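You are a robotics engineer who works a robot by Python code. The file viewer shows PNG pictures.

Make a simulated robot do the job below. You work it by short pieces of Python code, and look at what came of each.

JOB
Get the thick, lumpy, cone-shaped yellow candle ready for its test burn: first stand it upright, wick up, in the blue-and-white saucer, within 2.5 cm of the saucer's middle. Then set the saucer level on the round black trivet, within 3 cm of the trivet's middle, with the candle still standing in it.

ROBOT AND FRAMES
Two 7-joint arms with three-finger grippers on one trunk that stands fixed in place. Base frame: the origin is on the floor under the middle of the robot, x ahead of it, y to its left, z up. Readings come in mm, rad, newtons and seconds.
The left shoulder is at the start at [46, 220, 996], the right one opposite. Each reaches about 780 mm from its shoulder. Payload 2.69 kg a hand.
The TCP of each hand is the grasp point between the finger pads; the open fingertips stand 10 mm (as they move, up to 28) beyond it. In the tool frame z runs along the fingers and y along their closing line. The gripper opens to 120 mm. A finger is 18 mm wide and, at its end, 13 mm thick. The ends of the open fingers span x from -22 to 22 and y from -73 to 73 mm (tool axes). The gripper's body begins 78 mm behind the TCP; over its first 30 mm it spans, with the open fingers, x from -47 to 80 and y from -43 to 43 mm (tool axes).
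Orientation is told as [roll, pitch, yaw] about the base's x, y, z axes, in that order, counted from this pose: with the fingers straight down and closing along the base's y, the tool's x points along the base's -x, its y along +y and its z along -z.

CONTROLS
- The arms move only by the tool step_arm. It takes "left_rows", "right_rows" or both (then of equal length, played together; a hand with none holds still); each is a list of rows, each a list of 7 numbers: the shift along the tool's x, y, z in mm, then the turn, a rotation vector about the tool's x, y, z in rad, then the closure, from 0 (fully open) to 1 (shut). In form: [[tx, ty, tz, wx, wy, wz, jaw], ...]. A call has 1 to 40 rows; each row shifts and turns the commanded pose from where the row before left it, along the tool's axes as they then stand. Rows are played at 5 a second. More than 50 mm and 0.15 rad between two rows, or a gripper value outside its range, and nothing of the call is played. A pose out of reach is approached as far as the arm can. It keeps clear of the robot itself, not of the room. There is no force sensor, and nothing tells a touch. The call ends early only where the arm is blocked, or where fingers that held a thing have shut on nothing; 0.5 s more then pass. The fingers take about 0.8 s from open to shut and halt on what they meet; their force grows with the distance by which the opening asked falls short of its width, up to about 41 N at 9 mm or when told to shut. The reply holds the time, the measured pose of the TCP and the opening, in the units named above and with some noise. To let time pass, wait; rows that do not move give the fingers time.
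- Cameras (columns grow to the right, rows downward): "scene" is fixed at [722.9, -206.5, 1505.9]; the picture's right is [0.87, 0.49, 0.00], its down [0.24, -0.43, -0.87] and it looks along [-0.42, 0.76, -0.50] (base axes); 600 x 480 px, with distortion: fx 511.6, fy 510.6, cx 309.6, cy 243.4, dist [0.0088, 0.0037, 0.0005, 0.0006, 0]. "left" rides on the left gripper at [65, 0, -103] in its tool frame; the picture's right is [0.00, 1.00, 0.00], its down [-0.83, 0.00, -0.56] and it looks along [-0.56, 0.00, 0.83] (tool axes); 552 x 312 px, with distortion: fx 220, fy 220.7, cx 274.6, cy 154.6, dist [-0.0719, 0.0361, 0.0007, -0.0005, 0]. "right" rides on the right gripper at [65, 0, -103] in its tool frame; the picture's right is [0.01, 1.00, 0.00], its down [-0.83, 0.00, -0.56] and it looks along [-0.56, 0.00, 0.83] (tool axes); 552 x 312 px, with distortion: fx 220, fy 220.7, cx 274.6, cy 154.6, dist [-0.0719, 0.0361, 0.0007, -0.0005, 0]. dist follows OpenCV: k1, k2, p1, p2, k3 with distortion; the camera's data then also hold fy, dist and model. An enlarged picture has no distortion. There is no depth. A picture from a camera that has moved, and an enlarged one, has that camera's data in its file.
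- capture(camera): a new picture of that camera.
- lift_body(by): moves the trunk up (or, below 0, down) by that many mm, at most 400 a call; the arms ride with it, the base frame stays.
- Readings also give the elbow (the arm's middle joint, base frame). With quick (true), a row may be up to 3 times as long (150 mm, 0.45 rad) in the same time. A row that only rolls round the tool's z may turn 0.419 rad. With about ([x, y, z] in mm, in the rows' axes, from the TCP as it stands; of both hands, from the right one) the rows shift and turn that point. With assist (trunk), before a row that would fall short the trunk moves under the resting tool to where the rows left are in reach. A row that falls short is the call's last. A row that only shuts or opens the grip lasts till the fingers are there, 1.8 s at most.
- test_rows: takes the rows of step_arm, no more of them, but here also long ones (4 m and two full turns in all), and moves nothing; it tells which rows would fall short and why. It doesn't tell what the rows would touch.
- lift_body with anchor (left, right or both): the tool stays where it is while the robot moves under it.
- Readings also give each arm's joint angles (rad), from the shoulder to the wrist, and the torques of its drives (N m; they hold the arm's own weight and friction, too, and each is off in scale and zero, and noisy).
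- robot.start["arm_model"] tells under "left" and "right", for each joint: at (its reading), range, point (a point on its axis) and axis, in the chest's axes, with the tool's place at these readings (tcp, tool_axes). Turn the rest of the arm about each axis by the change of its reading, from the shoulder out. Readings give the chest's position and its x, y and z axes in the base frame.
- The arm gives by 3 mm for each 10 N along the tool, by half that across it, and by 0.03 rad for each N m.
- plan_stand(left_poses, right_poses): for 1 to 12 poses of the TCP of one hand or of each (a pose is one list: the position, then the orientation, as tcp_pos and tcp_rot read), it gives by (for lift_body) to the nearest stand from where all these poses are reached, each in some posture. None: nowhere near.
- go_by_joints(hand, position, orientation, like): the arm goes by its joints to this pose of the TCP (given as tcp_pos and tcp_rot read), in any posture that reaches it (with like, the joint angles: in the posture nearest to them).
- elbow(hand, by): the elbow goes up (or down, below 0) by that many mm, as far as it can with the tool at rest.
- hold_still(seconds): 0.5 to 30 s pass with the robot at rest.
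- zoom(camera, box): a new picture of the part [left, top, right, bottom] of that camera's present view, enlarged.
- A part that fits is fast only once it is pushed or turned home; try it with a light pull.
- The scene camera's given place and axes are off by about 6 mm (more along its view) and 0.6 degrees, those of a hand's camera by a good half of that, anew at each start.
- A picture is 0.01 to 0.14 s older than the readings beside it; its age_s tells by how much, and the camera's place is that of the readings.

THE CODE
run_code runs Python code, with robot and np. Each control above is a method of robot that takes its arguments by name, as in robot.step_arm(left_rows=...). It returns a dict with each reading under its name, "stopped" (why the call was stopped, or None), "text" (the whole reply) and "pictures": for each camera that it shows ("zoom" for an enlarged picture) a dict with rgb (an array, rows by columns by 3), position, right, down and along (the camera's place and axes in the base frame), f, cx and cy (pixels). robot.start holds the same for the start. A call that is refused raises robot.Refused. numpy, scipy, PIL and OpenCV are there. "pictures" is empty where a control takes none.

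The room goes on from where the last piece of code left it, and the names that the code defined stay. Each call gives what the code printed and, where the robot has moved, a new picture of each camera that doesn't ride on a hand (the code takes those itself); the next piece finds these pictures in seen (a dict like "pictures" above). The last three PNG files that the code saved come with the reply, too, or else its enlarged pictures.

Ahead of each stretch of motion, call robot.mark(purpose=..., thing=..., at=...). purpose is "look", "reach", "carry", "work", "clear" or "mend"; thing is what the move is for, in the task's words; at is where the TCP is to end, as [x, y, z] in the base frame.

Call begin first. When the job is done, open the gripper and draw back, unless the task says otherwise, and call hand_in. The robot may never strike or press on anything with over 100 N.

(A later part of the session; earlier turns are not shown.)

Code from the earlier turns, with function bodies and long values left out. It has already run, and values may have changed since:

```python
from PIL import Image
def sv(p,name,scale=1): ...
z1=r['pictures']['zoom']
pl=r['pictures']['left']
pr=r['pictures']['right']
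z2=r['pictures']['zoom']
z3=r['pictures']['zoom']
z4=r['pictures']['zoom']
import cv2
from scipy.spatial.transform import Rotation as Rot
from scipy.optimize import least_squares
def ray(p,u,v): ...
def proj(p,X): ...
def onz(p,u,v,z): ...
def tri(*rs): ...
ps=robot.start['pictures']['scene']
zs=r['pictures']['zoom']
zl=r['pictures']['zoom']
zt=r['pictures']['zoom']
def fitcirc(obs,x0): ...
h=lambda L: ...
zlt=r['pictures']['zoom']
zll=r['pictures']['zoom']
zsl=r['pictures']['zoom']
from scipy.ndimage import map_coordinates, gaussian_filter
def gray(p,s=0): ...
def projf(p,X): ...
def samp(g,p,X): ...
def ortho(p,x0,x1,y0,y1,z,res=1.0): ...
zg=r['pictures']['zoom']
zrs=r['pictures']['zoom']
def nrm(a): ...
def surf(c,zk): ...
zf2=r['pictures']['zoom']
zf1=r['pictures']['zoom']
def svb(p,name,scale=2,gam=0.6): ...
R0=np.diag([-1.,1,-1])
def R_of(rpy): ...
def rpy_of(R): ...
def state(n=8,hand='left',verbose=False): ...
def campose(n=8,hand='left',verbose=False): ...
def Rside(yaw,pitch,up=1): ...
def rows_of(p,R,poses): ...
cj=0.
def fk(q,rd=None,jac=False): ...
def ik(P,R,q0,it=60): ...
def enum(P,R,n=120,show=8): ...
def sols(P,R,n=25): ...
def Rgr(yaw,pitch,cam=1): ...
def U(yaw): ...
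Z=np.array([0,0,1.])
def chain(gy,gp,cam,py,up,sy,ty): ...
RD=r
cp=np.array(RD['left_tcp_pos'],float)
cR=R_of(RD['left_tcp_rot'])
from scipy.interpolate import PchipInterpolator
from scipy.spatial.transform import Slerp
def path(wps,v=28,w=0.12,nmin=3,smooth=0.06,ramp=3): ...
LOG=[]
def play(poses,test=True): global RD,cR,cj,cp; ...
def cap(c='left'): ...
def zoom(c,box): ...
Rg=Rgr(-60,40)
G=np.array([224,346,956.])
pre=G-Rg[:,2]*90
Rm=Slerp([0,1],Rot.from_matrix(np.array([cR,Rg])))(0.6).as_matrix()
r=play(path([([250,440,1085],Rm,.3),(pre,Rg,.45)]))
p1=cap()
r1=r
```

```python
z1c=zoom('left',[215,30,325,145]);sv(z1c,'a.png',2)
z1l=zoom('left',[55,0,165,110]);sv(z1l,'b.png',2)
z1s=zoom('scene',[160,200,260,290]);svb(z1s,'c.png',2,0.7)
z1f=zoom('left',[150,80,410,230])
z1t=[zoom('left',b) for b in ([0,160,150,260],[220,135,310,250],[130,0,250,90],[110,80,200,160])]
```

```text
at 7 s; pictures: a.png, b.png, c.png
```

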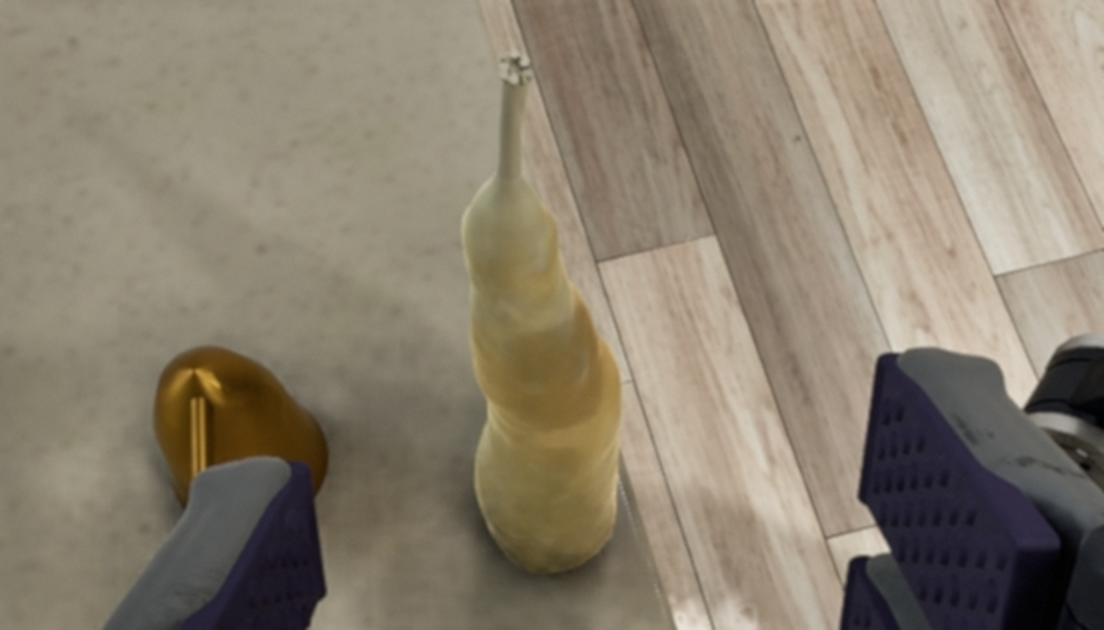

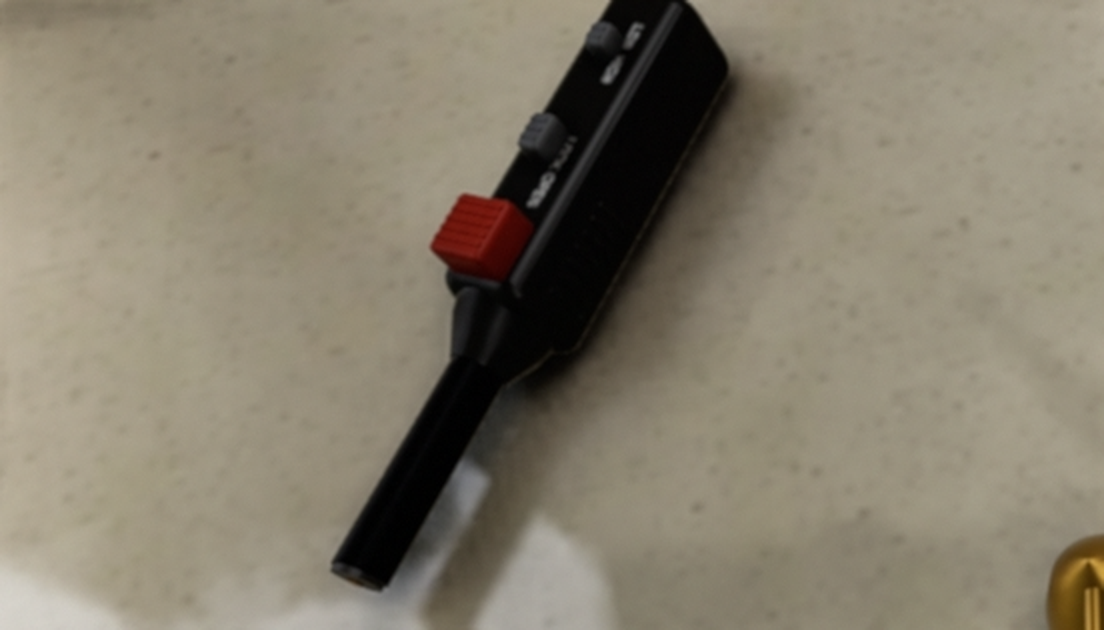

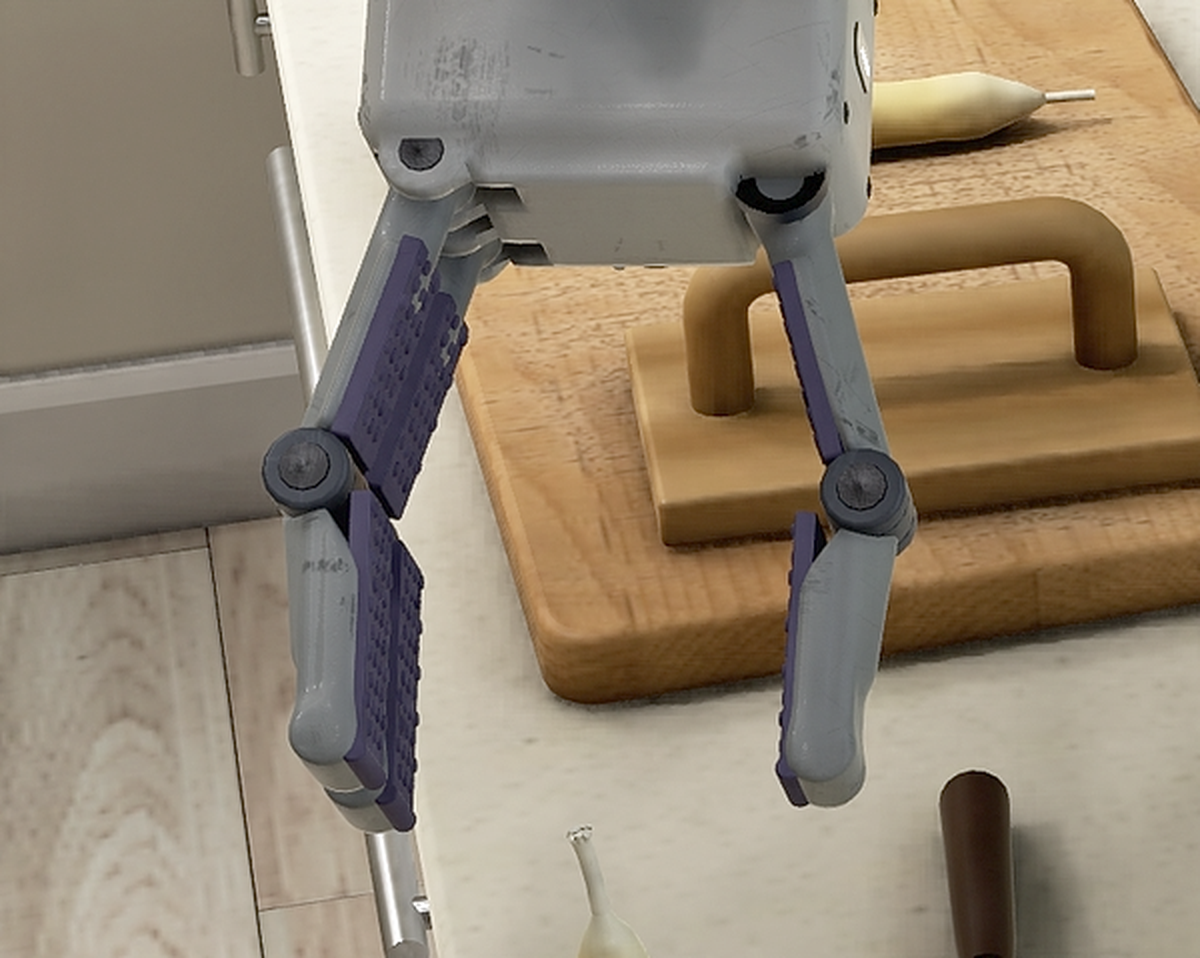

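```python
def hp(g,a=0.8,b=5): return gaussian_filter(g,a)-gaussian_filter(g,b)
def match_plane(pa,pb,z,box,step=25,win=16,srch=14,res=0.5,thr=0.45,ca=None,cb_=None):
    ca=ca or pa; cb_=cb_ or pb
    x0,x1,y0,y1=box
    A=ortho(ca,x0,x1,y0,y1,z,res).astype(np.float32).mean(2);B=ortho(cb_,x0,x1,y0,y1,z,res).astype(np.float32).mean(2)
    Ah=hp(np.log(A+1),1.2,5).astype(np.float32);Bh=hp(np.log(B+1),1.2,5).astype(np.float32);out=[]
    W=int(win/res);S=int(srch/res)
    for i in range(W+S,A.shape[0]-W-S,int(step/res)):
        for j in range(W+S,A.shape[1]-W-S,int(step/res)):
            a=A[i-W-6:i+W+6,j-W-6:j+W+6]
            if a.min()<45 or np.abs(Ah[i-W:i+W,j-W:j+W]).max()>0.2: continue
            m=cv2.matchTemplate(Bh[i-W-S:i+W+S,j-W-S:j+W+S],Ah[i-W:i+W,j-W:j+W],cv2.TM_CCOEFF_NORMED)
            k,l=np.unravel_index(m.argmax(),m.shape)
            if m[k,l]<thr or min(k,l)==0 or max(k,l)==2*S: continue
            if B[i+k-S-W:i+k-S+W,j+l-S-W:j+l-S+W].min()<45: continue
            dk=.5*(m[k-1,l]-m[k+1,l])/(m[k-1,l]-2*m[k,l]+m[k+1,l]);dl=.5*(m[k,l-1]-m[k,l+1])/(m[k,l-1]-2*m[k,l]+m[k,l+1])
            Xa=np.array([x0+j*res,y1-i*res,z]);Xb=Xa+[(l+dl-S)*res,-(k+dk-S)*res,0]
            out.append((Xa,Xb-Xa,m[k,l],projf(ca,Xa[None])[0],projf(cb_,Xb[None])[0]))
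    return out
for nm,(a,b) in dict(ll=(zll,z1l),sl=(zsl,z1l),sl0=(zsl,zll),st=(zsl,z1t[3]),s2=(zsl,z1t[2]),s0=(zsl,z1t[0]),l0=(zll,z1t[0]),c=(z1,z1t[1]),c2=(z1,z1c),t=(zt,zlt),t2=(z4,zlt),t3=(zlt,z1t[0])).items():
    M=match_plane(a,b,904,(150,620,220,760),thr=0.4)
    print(nm,len(M),[(m[0][:2].round().tolist(),m[1][:2].round(1).tolist(),round(float(m[2]),2)) for m in M[:8]])
print(tri(ray(z2,*h([(516,99)])[0]),ray(z1c,*h([(516,68)])[0])))
print(tri(ray(zll,*h([(545,380)])[0]),ray(z1l,*h([(470,226)])[0])))
```

```text
ll 3 [([480.0, 430.0], [-6.1, -2.5], 0.53), ([430.0, 330.0], [-6.6, -1.9], 0.83), ([430.0, 305.0], [-6.5, -1.6], 0.87)]
sl 10 [([480.0, 430.0], [-1.2, 6.2], 0.8), ([480.0, 405.0], [-0.7, 7.2], 0.46), ([380.0, 380.0], [0.7, 8.2], 0.85), ([405.0, 380.0], [0.1, 8.1], 0.81), ([505.0, 380.0], [-2.2, 7.9], 0.6), ([380.0, 355.0], [0.4, 8.7], 0.91), ([405.0, 355.0], [-0.2, 8.8], 0.81), ([405.0, 330.0], [-0.7, 9.2], 0.85)]
sl0 2 [([480.0, 430.0], [5.4, 9.0], 0.87), ([480.0, 405.0], [5.2, 9.4], 0.89)]
st 3 [([380.0, 430.0], [1.6, 6.8], 0.42), ([355.0, 405.0], [1.9, 7.6], 0.86), ([355.0, 380.0], [1.3, 8.9], 0.59)]
s2 5 [([380.0, 355.0], [0.7, 8.2], 0.63), ([405.0, 355.0], [-0.3, 8.8], 0.83), ([405.0, 330.0], [-0.7, 9.3], 0.86), ([405.0, 305.0], [-1.1, 10.0], 0.88), ([430.0, 280.0], [-2.1, 10.3], 0.85)]
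s0 0 []
l0 0 []
c 3 [([180.0, 430.0], [7.4, 7.7], 0.58), ([205.0, 405.0], [5.9, 8.4], 0.59), ([180.0, 380.0], [7.9, -2.1], 0.43)]
c2 2 [([330.0, 330.0], [1.4, 9.9], 0.85), ([280.0, 305.0], [2.7, 10.9], 0.45)]
t 4 [([380.0, 655.0], [9.9, 4.0], 0.76), ([405.0, 655.0], [9.4, 4.2], 0.76), ([380.0, 630.0], [9.6, 4.9], 0.64), ([405.0, 630.0], [8.3, 4.8], 0.47)]
t2 29 [([330.0, 680.0], [11.4, 3.3], 0.87), ([355.0, 680.0], [11.2, 3.4], 0.58), ([330.0, 655.0], [11.3, 3.8], 0.88), ([355.0, 655.0], [10.7, 3.8], 0.87), ([380.0, 655.0], [10.2, 3.7], 0.76), ([405.0, 655.0], [9.8, 4.0], 0.69), ([330.0, 630.0], [10.9, 4.4], 0.89), ([355.0, 630.0], [10.3, 4.5], 0.93)]
t3 6 [([355.0, 555.0], [-4.9, -2.8], 0.93), ([380.0, 555.0], [-5.1, -3.0], 0.92), ([405.0, 555.0], [-5.3, -3.1], 0.91), ([355.0, 530.0], [-5.0, -2.7], 0.9), ([380.0, 530.0], [-5.1, -2.7], 0.87), ([355.0, 505.0], [-5.2, -2.3], 0.79)]
(array([ 222.137,  348.675, 1022.078]), [4.9, 4.9])
(array([455.624, 370.224, 924.968]), [2.0, 2.0])
at 7 s; pictures: none, as the robot has not moved
```

```python
VIEW={}  # key: camera position -> (camera, index)
def vkey(p): return tuple(np.round(p['position'],1))
def reg(p,cam):
    if vkey(p) not in VIEW: VIEW[vkey(p)]=(cam,len(VIEW))
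reg(ps,0);reg(pl,1);reg(pr,2);reg(p1,1)
PTS={}  # name -> dict(obs=[(pic,u,v)],plane=bool,prior=(X,sig))
def add(name,obs,plane=False,prior=None,half=True):
    L=[]
    for p,u,v in obs:
        if half: u,v=u/2-.25,v/2-.25
        o,d=ray(p,u,v);L.append((vkey(p),o,d,Rot.from_matrix(np.c_[p['right'],p['down'],p['along']]).as_matrix()))
    PTS[name]=dict(obs=L,plane=plane,prior=prior)
add('red',[(zsl,626,358),(zll,545,380),(z1l,470,226)])
add('low',[(zsl,547,640),(zll,232,458),(z1l,598,35)])
add('lock',[(zsl,590,492),(zll,390,421),(z1l,534,131)])
add('wick',[(z2,516,99),(z1c,516,68)]);add('wickb',[(z2,540,190),(z1c,510,178)])
add('bell',[(z2,1002,602),(z3,1076,498),(z1c,198,397)])
for i,(a,b) in enumerate(zip([(235,430),(402,262),(748,300),(958,515),(805,705),(422,660)],[(468,145),(737,190),(770,385),(565,522),(325,488),(262,305)])):
    ex={1:[(zrs,888,226)],2:[(zrs,805,377)],3:[(zrs,555,476)]}.get(i,[])
    add(f'fl{i}',[(zs,*a),(zl,*b)]+ex)
T0=np.array([363.6,405.7,1145.1])
for i,(xx,a,b) in enumerate([(21.6,(690,543),(403,102)),(4.4,(780,562),(347,298)),(-4.4,(821,575),(323,379)),(-21.6,(913,596),(278,541))]):
    add(f'ft{i}',[(zg,*a),(zf2,*b)],prior=(T0+R0@[xx,60.3,10],1.0))
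for i,(xx,b) in enumerate([(8.6,(655,114)),(-8.6,(705,290))]): add(f'th{i}',[(zf1,*b)],prior=(T0+R0@[xx,-60.3,10],1.0))
def addplane(nm,a,b,z=904,box=(150,620,220,760),thr=0.7,maxn=8,**k):
    M=match_plane(a,b,z,box,thr=thr,**k)
    if len(M)>maxn: M=[M[i] for i in np.linspace(0,len(M)-1,maxn).astype(int)]
    for i,m in enumerate(M): add(f'{nm}{i}',[(a,*m[3]),(b,*m[4])],plane=True,half=False)
    return M
for nm,(a,b) in dict(ll=(zll,z1l),sl=(zsl,z1l),sl0=(zsl,zll),st=(zsl,z1t[3]),s2=(zsl,z1t[2]),c2=(z1,z1c),t=(zt,zlt),t2=(z4,zlt),t3=(zlt,z1t[0]),t4=(z4,z1t[0])).items(): addplane('p_'+nm+'_',a,b)
SIG=np.array([[5,5,9,.008,.008,.008],[2.5,2.5,3.5,.005,.005,.005],[2.5,2.5,3.5,.005,.005,.005]]);SV=np.array([.4,.4,.4,.0015,.0015,.0015])
def delta(x,key):
    cam,i=VIEW[key];d=x[1+6*cam:7+6*cam]*SIG[cam]
    if cam and 19+6*i<len(x): d=d+x[19+6*i:25+6*i]*SV
    return d
def ba_res(x,out=None):
    res=[x[1:]];D={k:(delta(x,k)[:3],Rot.from_rotvec(delta(x,k)[3:]).as_matrix()) for k in VIEW}
    for nm,pt in PTS.items():
        rs=[(o+C@D[k][0],C@D[k][1]@C.T@d) for k,o,d,C in pt['obs']]
        if 'w' not in pt:
            X=pt['prior'][0] if pt['prior'] else tri(*rs)[0]
            pt['w']=[1/(0.15+0.0005*np.linalg.norm(X-o)) for o,d in rs]
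        A=[w*(np.eye(3)-np.outer(d,d)) for w,(o,d) in zip(pt['w'],rs)];b=[a@o for a,(o,d) in zip(A,rs)]
        if pt['plane']: A.append(np.array([[0,0,20.]]));b.append([20*x[0]])
        if pt['prior']: A.append(np.eye(3)/pt['prior'][1]);b.append(pt['prior'][0]/pt['prior'][1])
        A=np.vstack(A);b=np.concatenate(b);X=np.linalg.solve(A.T@A,A.T@b);res.append(A@X-b)
        if out is not None: out[nm]=(X,np.linalg.norm(res[-1]))
    return np.concatenate(res)
def ba(show=True):
    global XB,OUT
    s=least_squares(ba_res,np.r_[900.,np.zeros(18+6*len(VIEW))],loss='soft_l1',f_scale=2);XB=s.x;OUT={};ba_res(XB,OUT)
    cov=np.linalg.inv(s.jac.T@s.jac);print('counter',XB[0],'+-',cov[0,0]**.5)
    for c in range(3): print(c,XB[1+6*c:7+6*c]*SIG[c]*[1,1,1,1000,1000,1000])
    if show:
        for k,v in OUT.items():
            if not k.startswith('p_') or v[1]>2: print(k,v[0].round(1),round(v[1],1))
def fix(p,cam=None):
    if vkey(p) not in VIEW: reg(p,1 if cam is None else cam)
    d=delta(XB,vkey(p));C=Rot.from_matrix(np.c_[p['right'],p['down'],p['along']]).as_matrix();C2=C@Rot.from_rotvec(d[3:]).as_matrix()
    return {**p,'position':p['position']+C@d[:3],'right':C2[:,0],'down':C2[:,1],'along':C2[:,2]}
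ba()
```

```text
counter 900.5144160621738 +- 1.1567838480867083
0 [ 0.579 -6.727  6.183 -8.506 11.041  3.463]
1 [-1.208  0.29  -1.716  1.053 -0.927 -0.113]
2 [ 1.377  2.626  5.042  1.286 -1.184 -0.832]
red [454.8 370.5 927.2] 1.8
low [470.2 315.  924.9] 0.3
lock [462.7 343.5 925.9] 0.3
wick [ 227.3  352.3 1022.1] 0.1
wickb [ 228.1  354.3 1005.4] 0.0
bell [286.5 378.4 936.1] 0.5
fl0 [556.9 504.4 917.5] 0.3
fl1 [568.3 560.7 917.8] 0.9
fl2 [623.7 578.8 917.5] 1.7
fl3 [666.5 540.9 917.4] 0.5
fl4 [655.1 484.5 917.4] 0.3
fl5 [599.9 466.2 917.1] 0.1
ft0 [ 341.9  465.9 1134.9] 0.2
ft1 [ 359.5  465.9 1135.2] 0.5
ft2 [ 367.8  465.9 1135. ] 0.4
ft3 [ 385.7  465.8 1135.5] 1.0
th0 [ 354.9  345.4 1135.1] 0.1
th1 [ 372.6  345.4 1135.4] 0.5
at 7 s; pictures: none, as the robot has not moved
```

```python
zc=XB[0]
f2=fix(z2);f1c=fix(z1c);f3=fix(z3)
for uv in h([(484,815),(505,836),(545,842),(620,828),(670,800),(684,770)]): print('cb',onz(f2,*uv,zc+1))
for uv in h([(900,95),(860,170),(885,228),(940,235)]): print('cb r',onz(f3,*uv,zc+1))
for uv in h([(500,545),(545,574),(590,558),(615,520)]): print('cb l',onz(f1c,*uv,zc+1))
cb=np.array([225,351,zc]);v=U(-60);w=Rg[:,1]
def outl(p,L):
    for uv in h(L):
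        o,d=ray(p,*uv); X=o+d*((cb-o)@v)/(d@v); print(np.round([(X-cb)@w,X[2]-zc],1),end=' ')
    print()
outl(f1c,[(556,222),(570,280),(600,335),(621,380),(621,430),(617,490)])
outl(f1c,[(462,225),(472,295),(472,350),(487,410),(475,470),(482,510)])
outl(f2,[(510,255),(503,355),(483,455),(465,520),(478,640),(490,740),(484,815)])
outl(f2,[(600,255),(610,330),(628,440),(630,540),(650,600),(678,660),(684,770)])
print(w)
```

```text
cb [220.754 334.301 901.514]
cb [226.475 332.041 901.514]
cb [232.541 333.816 901.514]
cb [240.416 341.67  901.514]
cb [243.128 350.347 901.514]
cb [240.819 356.903 901.514]
cb r [220.096 333.566 901.514]
cb r [232.475 333.686 901.514]
cb r [242.442 345.03  901.514]
cb r [243.604 356.91  901.514]
cb l [231.381 364.89  901.514]
cb l [219.778 365.866 901.514]
cb l [213.317 358.04  901.514]
cb l [212.963 347.828 901.514]
[ 1.4 94.3] [ 3.2 81.1] [ 7.9 66.4] [11.7 52.5] [12.3 34.7] [12.3  8.9] 
[-11.6  93.8] [-11.7  77.5] [-13.1  62.3] [-12.2  42.5] [-16.4  18.5] [-16.6  -0.6] 
[ 0.8 94.5] [ 3.6 76.8] [ 8.2 58.8] [12.1 46.9] [12.4 24.3] [12.5  5.1] [14.9 -9.5] 
[-12.1  94.3] [-12.3  81. ] [-13.1  61.1] [-11.8  42.7] [-13.8  31.4] [-17.   19.9] [-16.1  -1.4] 
[-0.866 -0.5    0.   ]
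at 7 s; pictures: none, as the robot has not moved
```

```python
cp=np.array(r1['left_tcp_pos'],float)
C=np.array([225.4,351.2,zc+46]);G=C-4*Rg[:,2]
jaw=lambda w_:1-w_/120
robot.mark(purpose='reach',thing='thick cone-shaped yellow candle',at=G.tolist())
ps_=path([(G-Rg[:,2]*45,Rg,jaw(60)),(G,Rg,jaw(50))],v=18,ramp=2)+[(G,Rg,jaw(38)),(G,Rg,jaw(29)),(G,Rg,jaw(20))]
r=play(ps_);r2=r
p2=cap();sv(p2,'a.png',2)
z2s=zoom('scene',[175,270,255,350]);sv(z2s,'b.png',2)
```

```text
rows 11 stopped None t 10.1 pos [226.3, 354.8, 949.9] err [2.432 0.946 0.814] rot err [-0.004  0.001  0.001] w 23.9
q [2.555, 0.211, -1.239, 2.171, 1.065, -1.649, 0.08] tq [7.66, -5.23, -3.61, -2.71, 0.06, -1.13, 0.02] elbow [198.7, 307.0, 1271.5] chest [-14.5, 1.1, 1075.2]
at 10 s; pictures: scene, a.png, b.png
```

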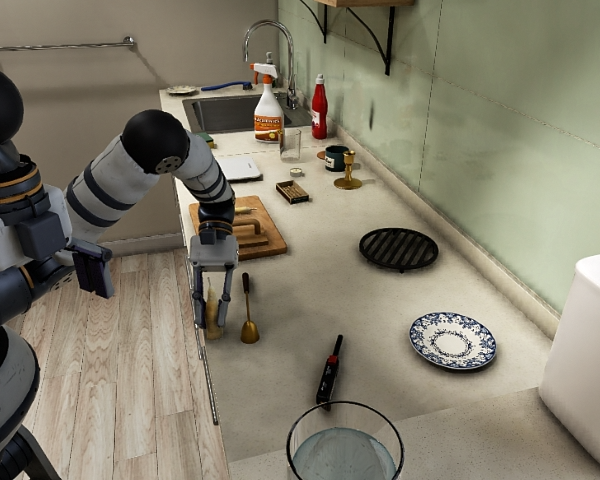

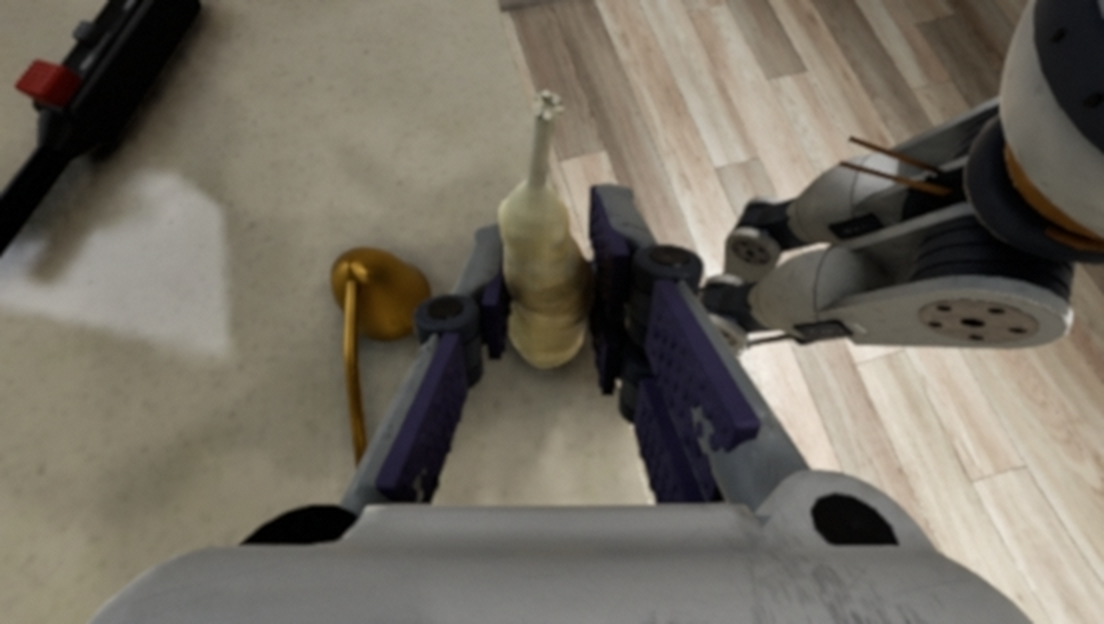

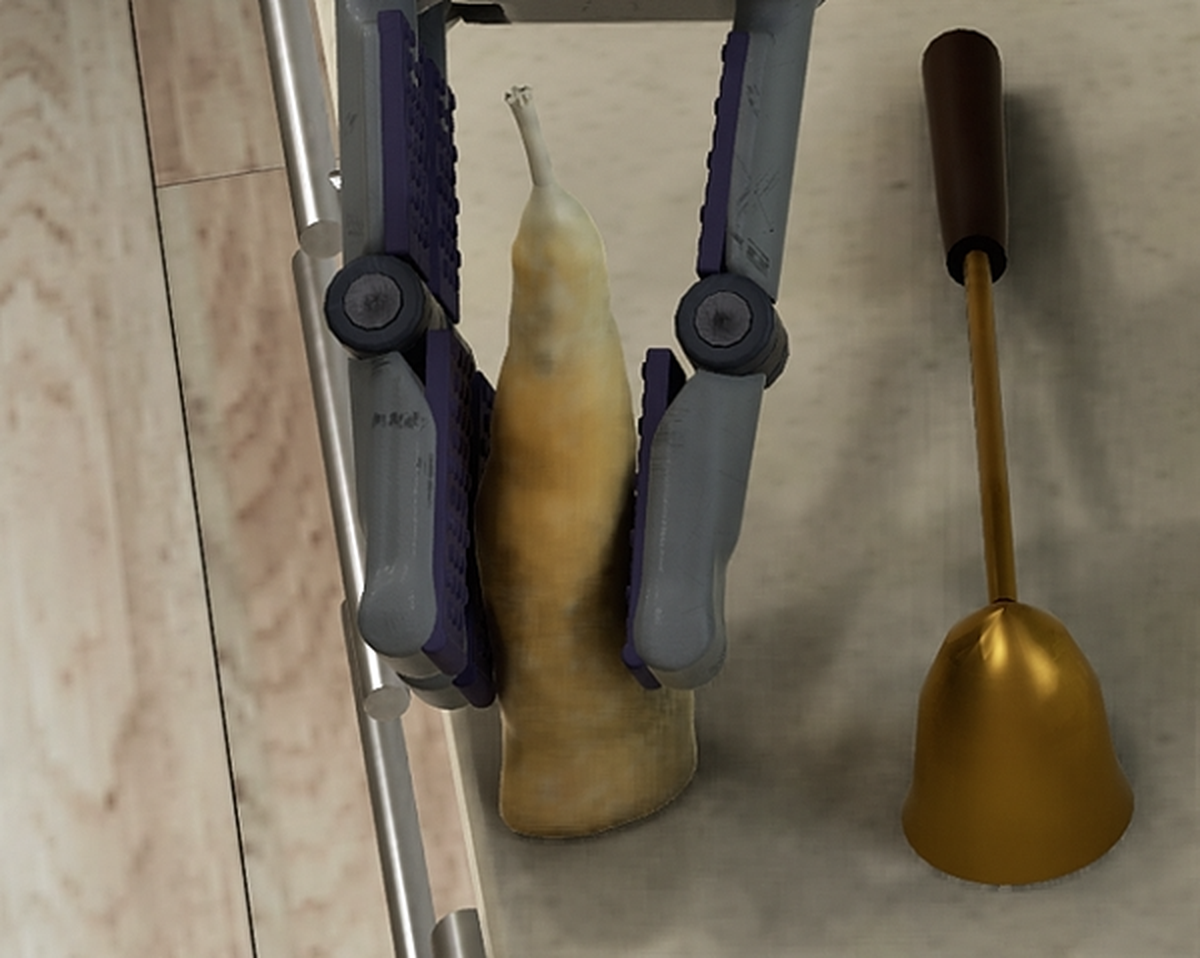

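```python
z2t=[zoom('left',b) for b in ([90,0,250,110],[20,170,190,265],[0,0,110,120])]
z2c=zoom('left',[200,35,350,200])
Gm=np.array(r2['left_tcp_pos']);off=Rg.T@(np.array([229.8,351.3,zc])-Gm)
S=np.array([611.7,522.6,906.7]);Rp=Rgr(20,40);Pp=S-Rp@off;print(Pp)
robot.mark(purpose='carry',thing='thick cone-shaped yellow candle',at=Pp.tolist())
j=cj
r=play(path([(G+[2,4,45],Rg,j,20),(G+[60,45,68],Rgr(-48,40),j),([520,505,1010],Rgr(8,40),j),(Pp+[-5,-1,36],Rp,j),(Pp+Z*16,Rp,j,15)],v=28,w=.1));r3=r
p3=cap();sv(p3,'a.png',2)
z3s=zoom('scene',[385,260,515,385]);sv(z3s,'b.png',2)
```

```text
[607.645 519.761 956.086]
rows 23 stopped stopped in row 8 (left hand): the held thing left the tool; the commanded pose is now the measured one t 11.9 pos [293.9, 402.7, 1019.4] err [-313.745 -117.061   47.314] rot err [ 0.     0.002 -1.156] w 20.2
q [2.569, 0.127, -1.307, 1.958, 1.248, -1.765, 0.517] tq [9.25, -6.01, -4.47, -3.84, 0.58, -1.01, 0.0] elbow [193.7, 283.4, 1284.0] chest [-16.3, 0.5, 1077.0]
at 13 s; pictures: scene, a.png, b.png
```

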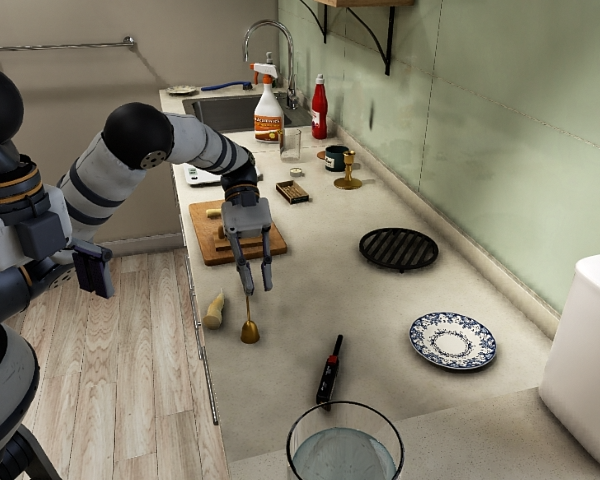

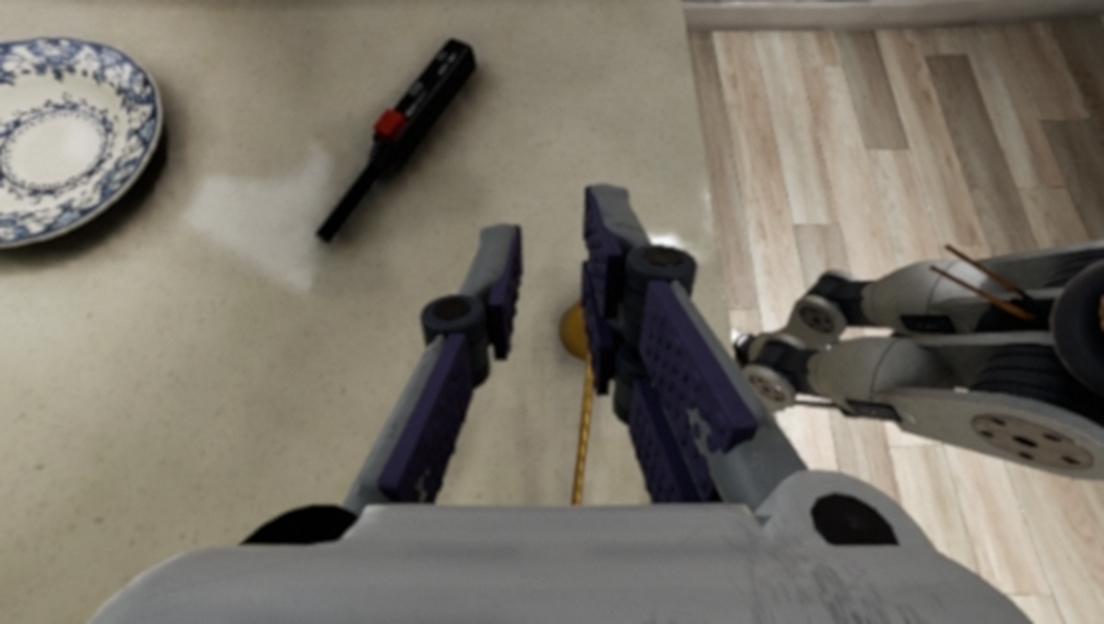

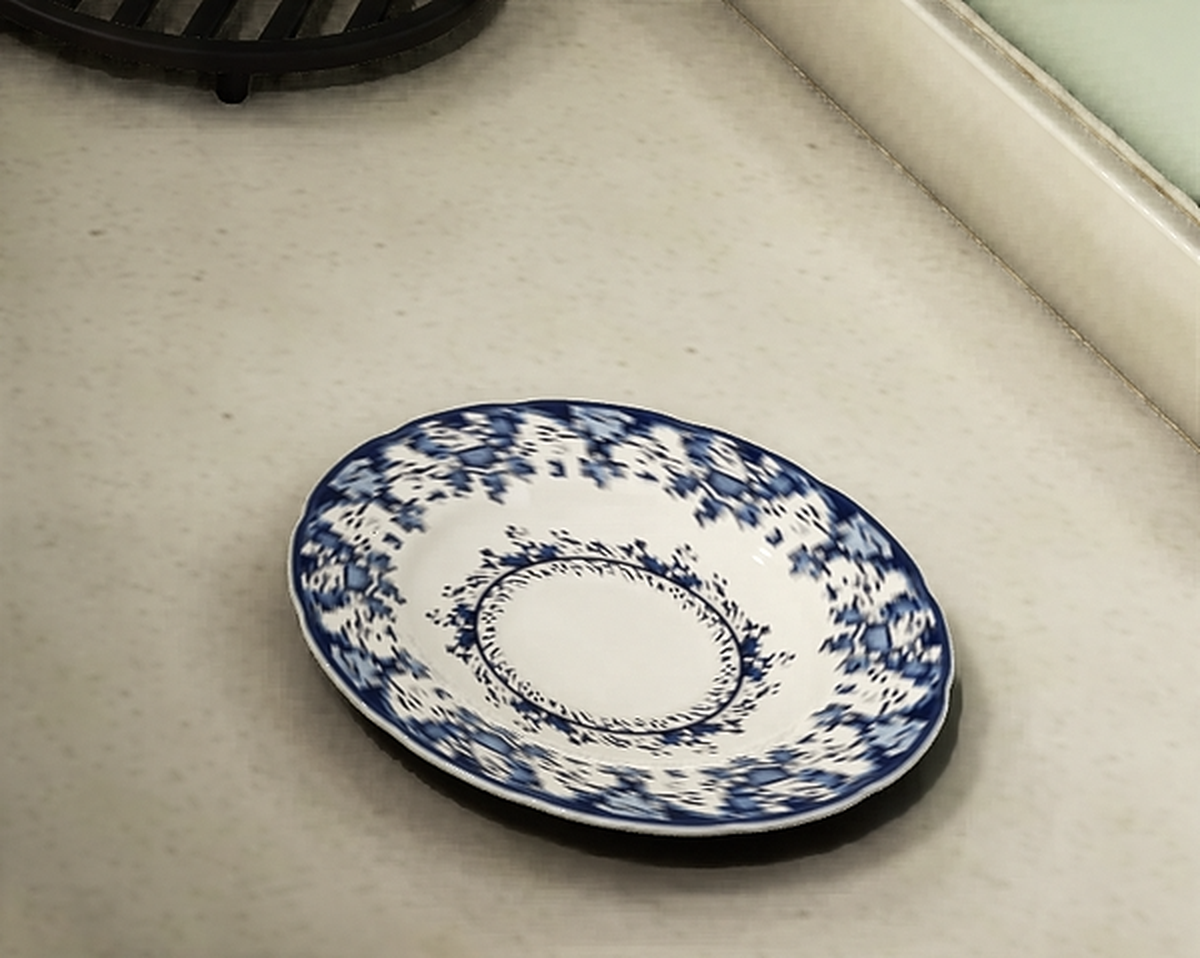

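```python
cp=np.array(r3['left_tcp_pos'],float);cR=R_of(r3['left_tcp_rot'])
z4a=zoom('scene',[175,270,255,350]);sv(z4a,'a.png',2)
z4r=zoom('right',[452,0,552,100]);sv(z4r,'b.png',2)
p4r=cap('right');sv(p4r,'c.png',2)
z4b=zoom('scene',[175,270,255,350]);print(np.abs(gray(z4a,2)-gray(z4b,2)).max())
print(r3['text'])
```

```text
0.8476297562326778
time: 11.9
left_tcp_pos: [293.9, 402.7, 1019.4]
left_tcp_rot: [0.0, 0.871, 2.335]
left_width: 20.2
left_joint angles: [2.569, 0.127, -1.307, 1.958, 1.248, -1.765, 0.517]
left_joint torques: [9.25, -6.01, -4.47, -3.84, 0.58, -1.01, 0.0]
left_elbow: [193.7, 283.4, 1284.0]
right_tcp_pos: [279.2, 40.4, 1176.1]
right_tcp_rot: [0.0, -0.003, 0.005]
right_width: 119.9
right_joint angles: [2.932, -0.099, 0.97, 1.176, -0.23, -1.682, 0.927]
right_joint torques: [6.27, 6.63, 1.0, -3.99, 0.01, -0.05, 0.0]
right_elbow: [114.4, -169.9, 1336.2]
left joints allow a turn about the tool's z of: [3.665, -2.443]
trunk travel left (down, up): [-436.0, 2.0]
chest position: [-16.3, 0.5, 1077.0]
chest axes: [[0.9909, 0.0, -0.1347], [0.0, 1.0, -0.0001], [0.1347, 0.0001, 0.9909]]
stopped in row 8 (left hand): the held thing left the tool; the commanded pose is now the measured one
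at 13 s; pictures: a.png, b.png, c.png
```

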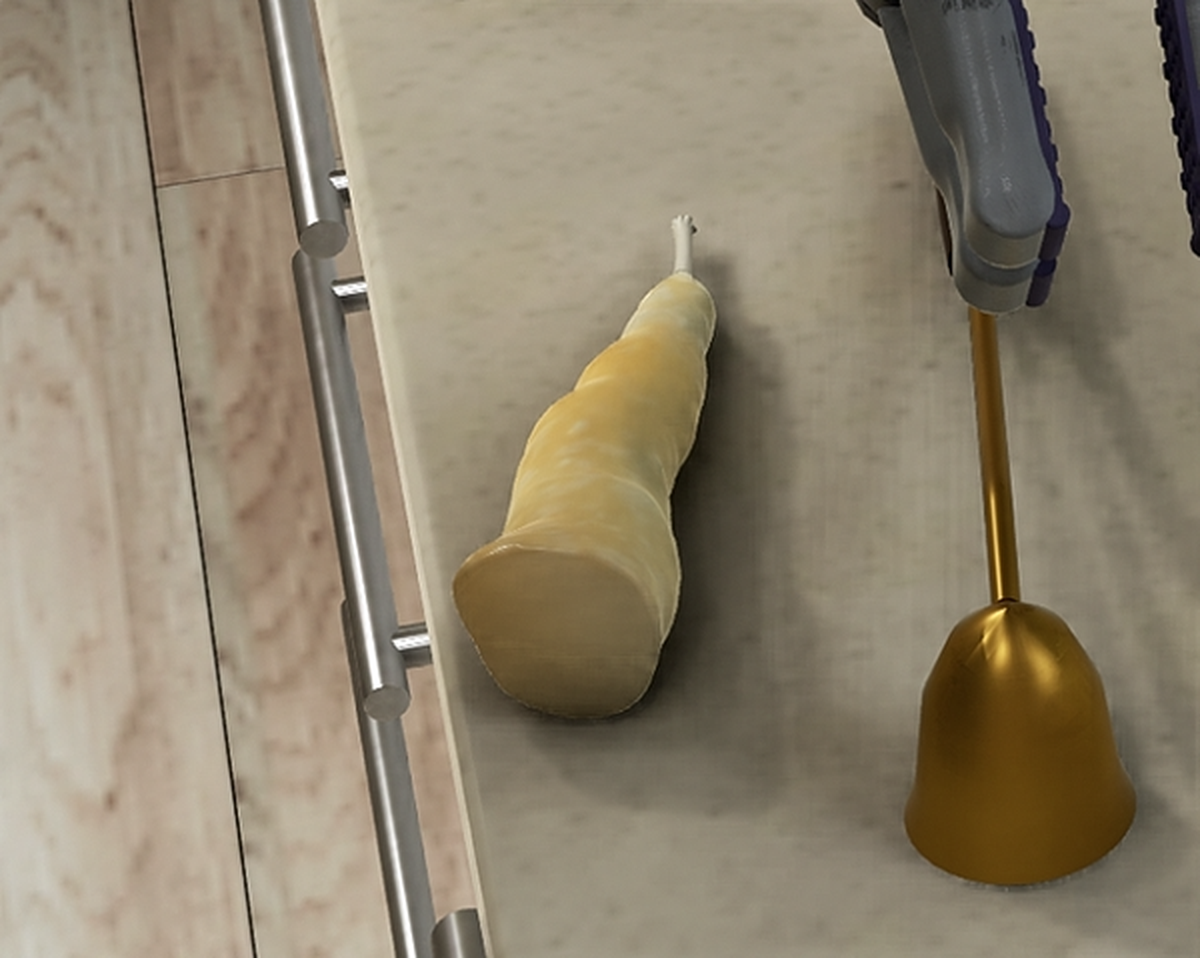

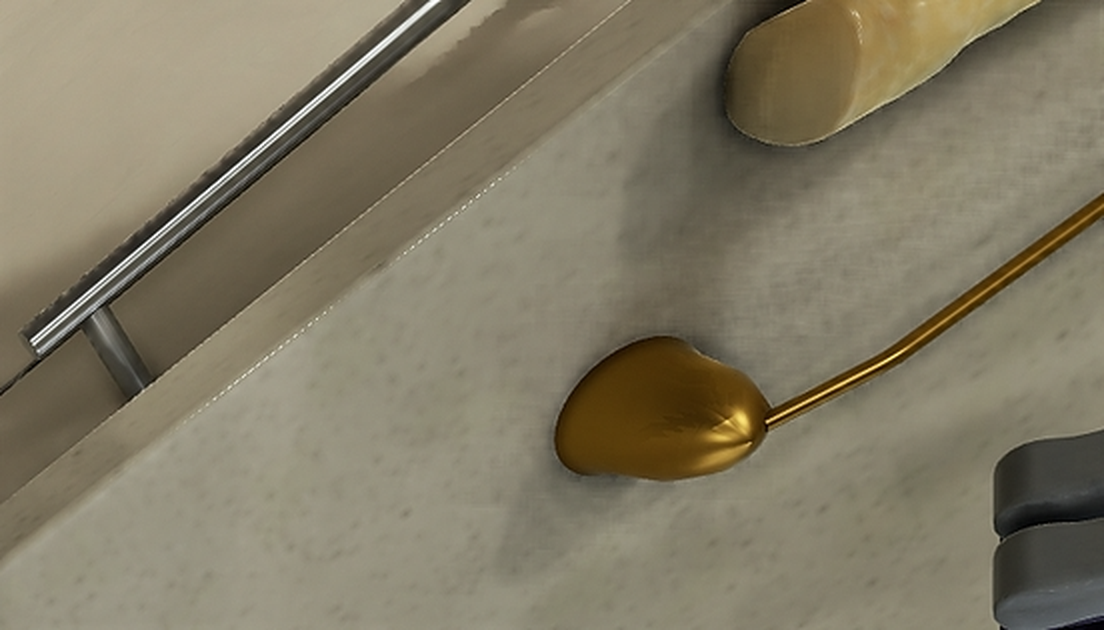

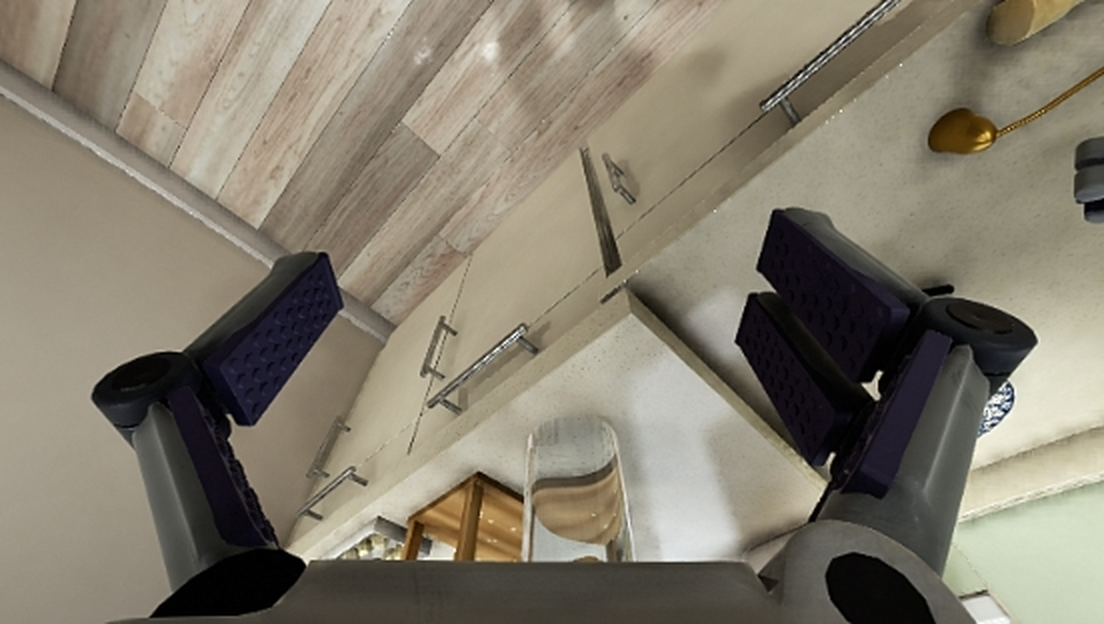

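```python
f4=fix(z4a);f4r=fix(z4r,2)
Bc,e=tri(ray(f4,*h([(562,632)])[0]),ray(f4r,*h([(793,72)])[0]));print('base',Bc,e)
Wb=onz(f4,*h([(683,275)])[0],zc+8);print('wick base',Wb,np.linalg.norm(Wb-Bc),np.degrees(np.arctan2(*(Wb-Bc)[1::-1])))
print('edge',onz(f4,*h([(490,950)])[0],zc),onz(f4,*h([(320,10)])[0],zc))
print('handle',onz(f2,*h([(976,258)])[0],zc+16),onz(f2,*h([(960,50)])[0],zc+6))
o=ortho(f4,140,320,320,520,zc+12,0.2);Image.fromarray(o).save('a.png')
sv(z2c,'b.png',2)
ax=(Wb-Bc)/np.linalg.norm(Wb-Bc);yw=np.degrees(np.arctan2(-ax[1],-ax[0]));Cg=Bc+ax*42
for p_ in (55,62):
    R_=Rgr(yw,p_);Rp=Rgr(20,90-p_,-1)
    plan=[(Cg+Z*85,R_,.5),(Cg+Z*18,R_,.5),(Cg+Z*90,R_,.8),([607,520,1000],Rp,.8),([607,520,955],Rp,.8)]
    print(robot.test_rows(left_rows=rows_of(cp,cR,plan))['text'])
    q=np.array(RD['left_joint angles'])
    for P,R,j in plan:
        q2,pts=ik(P,R,q,150)
        if q2 is None: print('   none'); continue
        q=q2; print('   ',q.round(2),pts[3].round(),pts[5].round())
```

```text
base [216.045 360.832 915.016] [0.5, 0.5]
wick base [169.873 452.406 908.514] 102.76152751622683 116.75771959095637
edge [239.402 311.988 900.514] [ 55.429 495.794 900.514]
handle [216.885 470.828 916.514] [169.961 533.122 906.514]
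every row is in reach
    [ 2.55  0.08 -1.45  2.06  0.92 -1.69  0.13] [ 198.  271. 1287.] [ 140.  511. 1178.]
    [ 2.46  0.18 -1.32  2.12  1.03 -1.53  0.02] [ 214.  299. 1262.] [ 140.  511. 1111.]
    [ 2.56  0.07 -1.46  2.05  0.91 -1.69  0.14] [ 195.  269. 1290.] [ 140.  511. 1183.]
    [ 2.13  0.02 -1.05  1.18  1.86 -0.67 -1.2 ] [ 274.  250. 1182.] [ 437.  458. 1126.]
    [ 2.07  0.03 -0.99  1.2   2.   -0.63 -1.35] [ 280.  254. 1163.] [ 437.  458. 1081.]
every row is in reach
    [ 2.53 -0.02 -1.47  2.1   0.92 -1.63  0.15] [ 205.  243. 1286.] [ 151.  491. 1192.]
    [ 2.44  0.07 -1.34  2.17  1.06 -1.47  0.04] [ 223.  269. 1262.] [ 151.  491. 1125.]
    [ 2.54 -0.03 -1.48  2.09  0.91 -1.64  0.17] [ 202.  241. 1288.] [ 151.  490. 1197.]
    [ 2.06 -0.05 -1.13  1.29  2.24 -0.72 -1.43] [ 282.  232. 1164.] [ 424.  453. 1103.]
    [ 1.97 -0.04 -1.1   1.3   2.38 -0.71 -1.54] [ 288.  234. 1139.] [ 424.  453. 1058.]
at 13 s; pictures: scene, a.png, b.png
```

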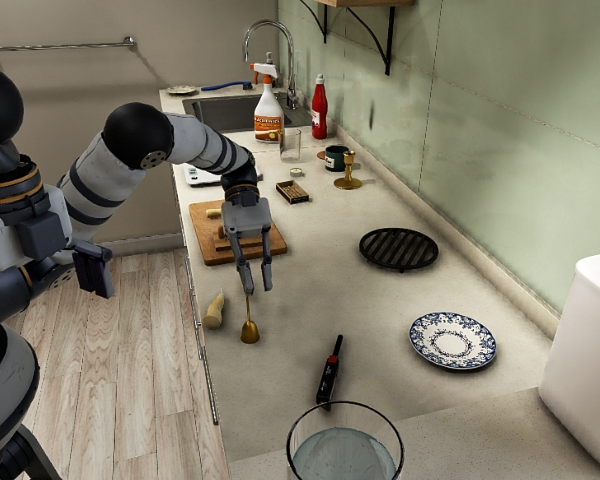

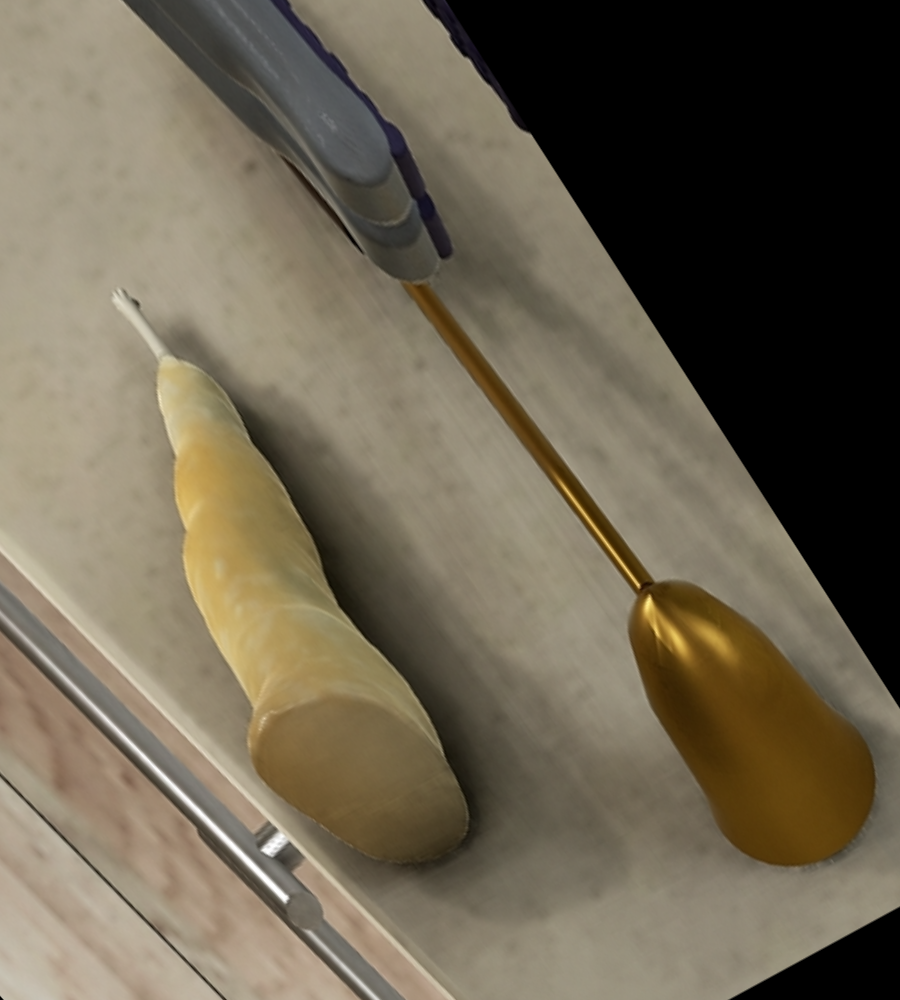

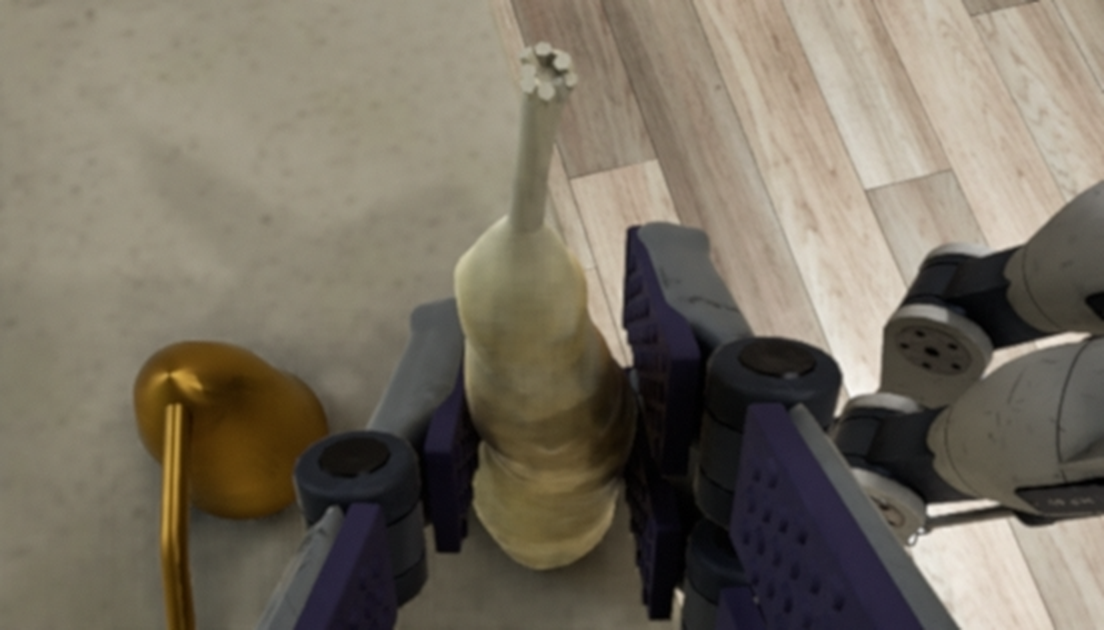

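```python
Rz=lambda a:Rot.from_rotvec([0,0,np.radians(a)]).as_matrix()
for p_ in (70,75,80):
    R_=Rgr(yw,p_,-1);Rp=Rgr(20,90-p_-3.6,1)
    Gn=Cg-R_[:,2]*22
    plan=[(cp+(Gn+Z*75-cp)*s,Rgr(-46+(yw+46)*s,40+(p_-40)*s)@Rz(180*s),.5) for s in (.33,.66,1)]+[(Gn,R_,.5),(Gn+Z*70,R_,.8),([400,480,1020],Rgr(-20,45,1)@Rz(90),.8),([587,513,1000],Rp,.8),([587,513,954],Rp,.8)]
    print(p_,robot.test_rows(left_rows=rows_of(cp,cR,plan))['text'])
    q=np.array(RD['left_joint angles'])
    for P,R,j in plan:
        q2,pts=ik(P,R,q,150)
        if q2 is None: print('   none'); continue
        q=q2; print('   ',q.round(2),pts[3].round(),pts[5].round())
    print(np.degrees(Rot.from_matrix(Rp@R_.T).as_rotvec()))
```

```text
70 every row is in reach
    [ 2.7   0.1  -1.28  1.97  1.02 -1.59 -0.52] [ 166.  276. 1311.] [ 173.  515. 1184.]
    [ 2.91  0.08 -1.18  2.02  0.74 -1.36 -1.48] [ 118.  270. 1339.] [ 168.  498. 1202.]
    [ 2.97 -0.01 -1.17  2.1   0.58 -1.24 -2.58] [ 103.  244. 1348.] [ 160.  472. 1215.]
    [ 2.9   0.14 -1.09  2.21  0.68 -0.98 -2.7 ] [ 122.  287. 1333.] [ 160.  472. 1140.]
    [ 2.96 -0.   -1.17  2.11  0.59 -1.22 -2.59] [ 104.  246. 1348.] [ 160.  472. 1210.]
    [ 2.51  0.13 -1.2   1.7   1.51 -1.42 -0.48] [ 209.  285. 1272.] [ 254.  533. 1176.]
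    [ 2.37  0.18 -0.58  1.53  2.73 -0.65  0.63] [ 241.  288. 1230.] [ 388.  441. 1062.]
    [ 2.25  0.19 -0.57  1.51  2.82 -0.73  0.6 ] [ 258.  290. 1200.] [ 388.  441. 1016.]
[ 95.803 -37.972 -72.344]
75 left hand would fall short: row 8 (row 8: joint 5 at its end (1 is at the shoulder); short by 34.0 mm and 0.0 rad; another posture of the arm reaches the last pose; with assist the robot looks for a place from which the rows are in reach)
    [ 2.7   0.08 -1.28  1.98  1.01 -1.58 -0.51] [ 168.  270. 1311.] [ 176.  510. 1188.]
    [ 2.89  0.03 -1.18  2.03  0.74 -1.34 -1.46] [ 123.  256. 1339.] [ 175.  487. 1209.]
    [ 2.97 -0.07 -1.14  2.13  0.56 -1.19 -2.53] [ 104.  225. 1349.] [ 169.  454. 1221.]
    [ 2.89  0.08 -1.06  2.24  0.67 -0.92 -2.64] [ 124.  267. 1337.] [ 169.  454. 1146.]
    [ 2.96 -0.07 -1.14  2.14  0.57 -1.17 -2.54] [ 106.  227. 1348.] [ 169.  454. 1216.]
    [ 2.51  0.13 -1.19  1.7   1.51 -1.42 -0.48] [ 208.  285. 1273.] [ 254.  533. 1176.]
    [ 2.37  0.24 -0.52  1.55  2.85 -0.75  0.45] [ 239.  302. 1227.] [ 384.  439. 1044.]
   none
[ 95.803 -37.972 -72.344]
80 left hand would fall short: row 7, 8 (row 7: joint 5 at its end (1 is at the shoulder); short by 3.0 mm and 0.035 rad; another posture of the arm reaches the last pose; with assist the robot looks for a place from which the rows are in reach)
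    [ 2.69  0.05 -1.28  1.98  1.01 -1.57 -0.5 ] [ 170.  263. 1311.] [ 180.  506. 1192.]
    [ 2.88 -0.02 -1.17  2.04  0.73 -1.32 -1.44] [ 127.  242. 1338.] [ 181.  476. 1215.]
    [ 2.96 -0.14 -1.11  2.15  0.54 -1.14 -2.48] [ 106.  206. 1348.] [ 178.  436. 1226.]
    [ 2.89  0.01 -1.02  2.27  0.65 -0.86 -2.59] [ 128.  247. 1338.] [ 178.  436. 1151.]
    [ 2.95 -0.13 -1.11  2.16  0.55 -1.12 -2.49] [ 108.  207. 1347.] [ 178.  436. 1221.]
    [ 2.52  0.13 -1.19  1.7   1.5  -1.41 -0.48] [ 208.  285. 1274.] [ 254.  533. 1176.]
   none
    [ 2.31  0.79  0.1   1.51  2.86 -0.81 -0.36] [ 189.  426. 1168.] [381. 438. 979.]
[ 95.803 -37.972 -72.344]
at 13 s; pictures: scene
```

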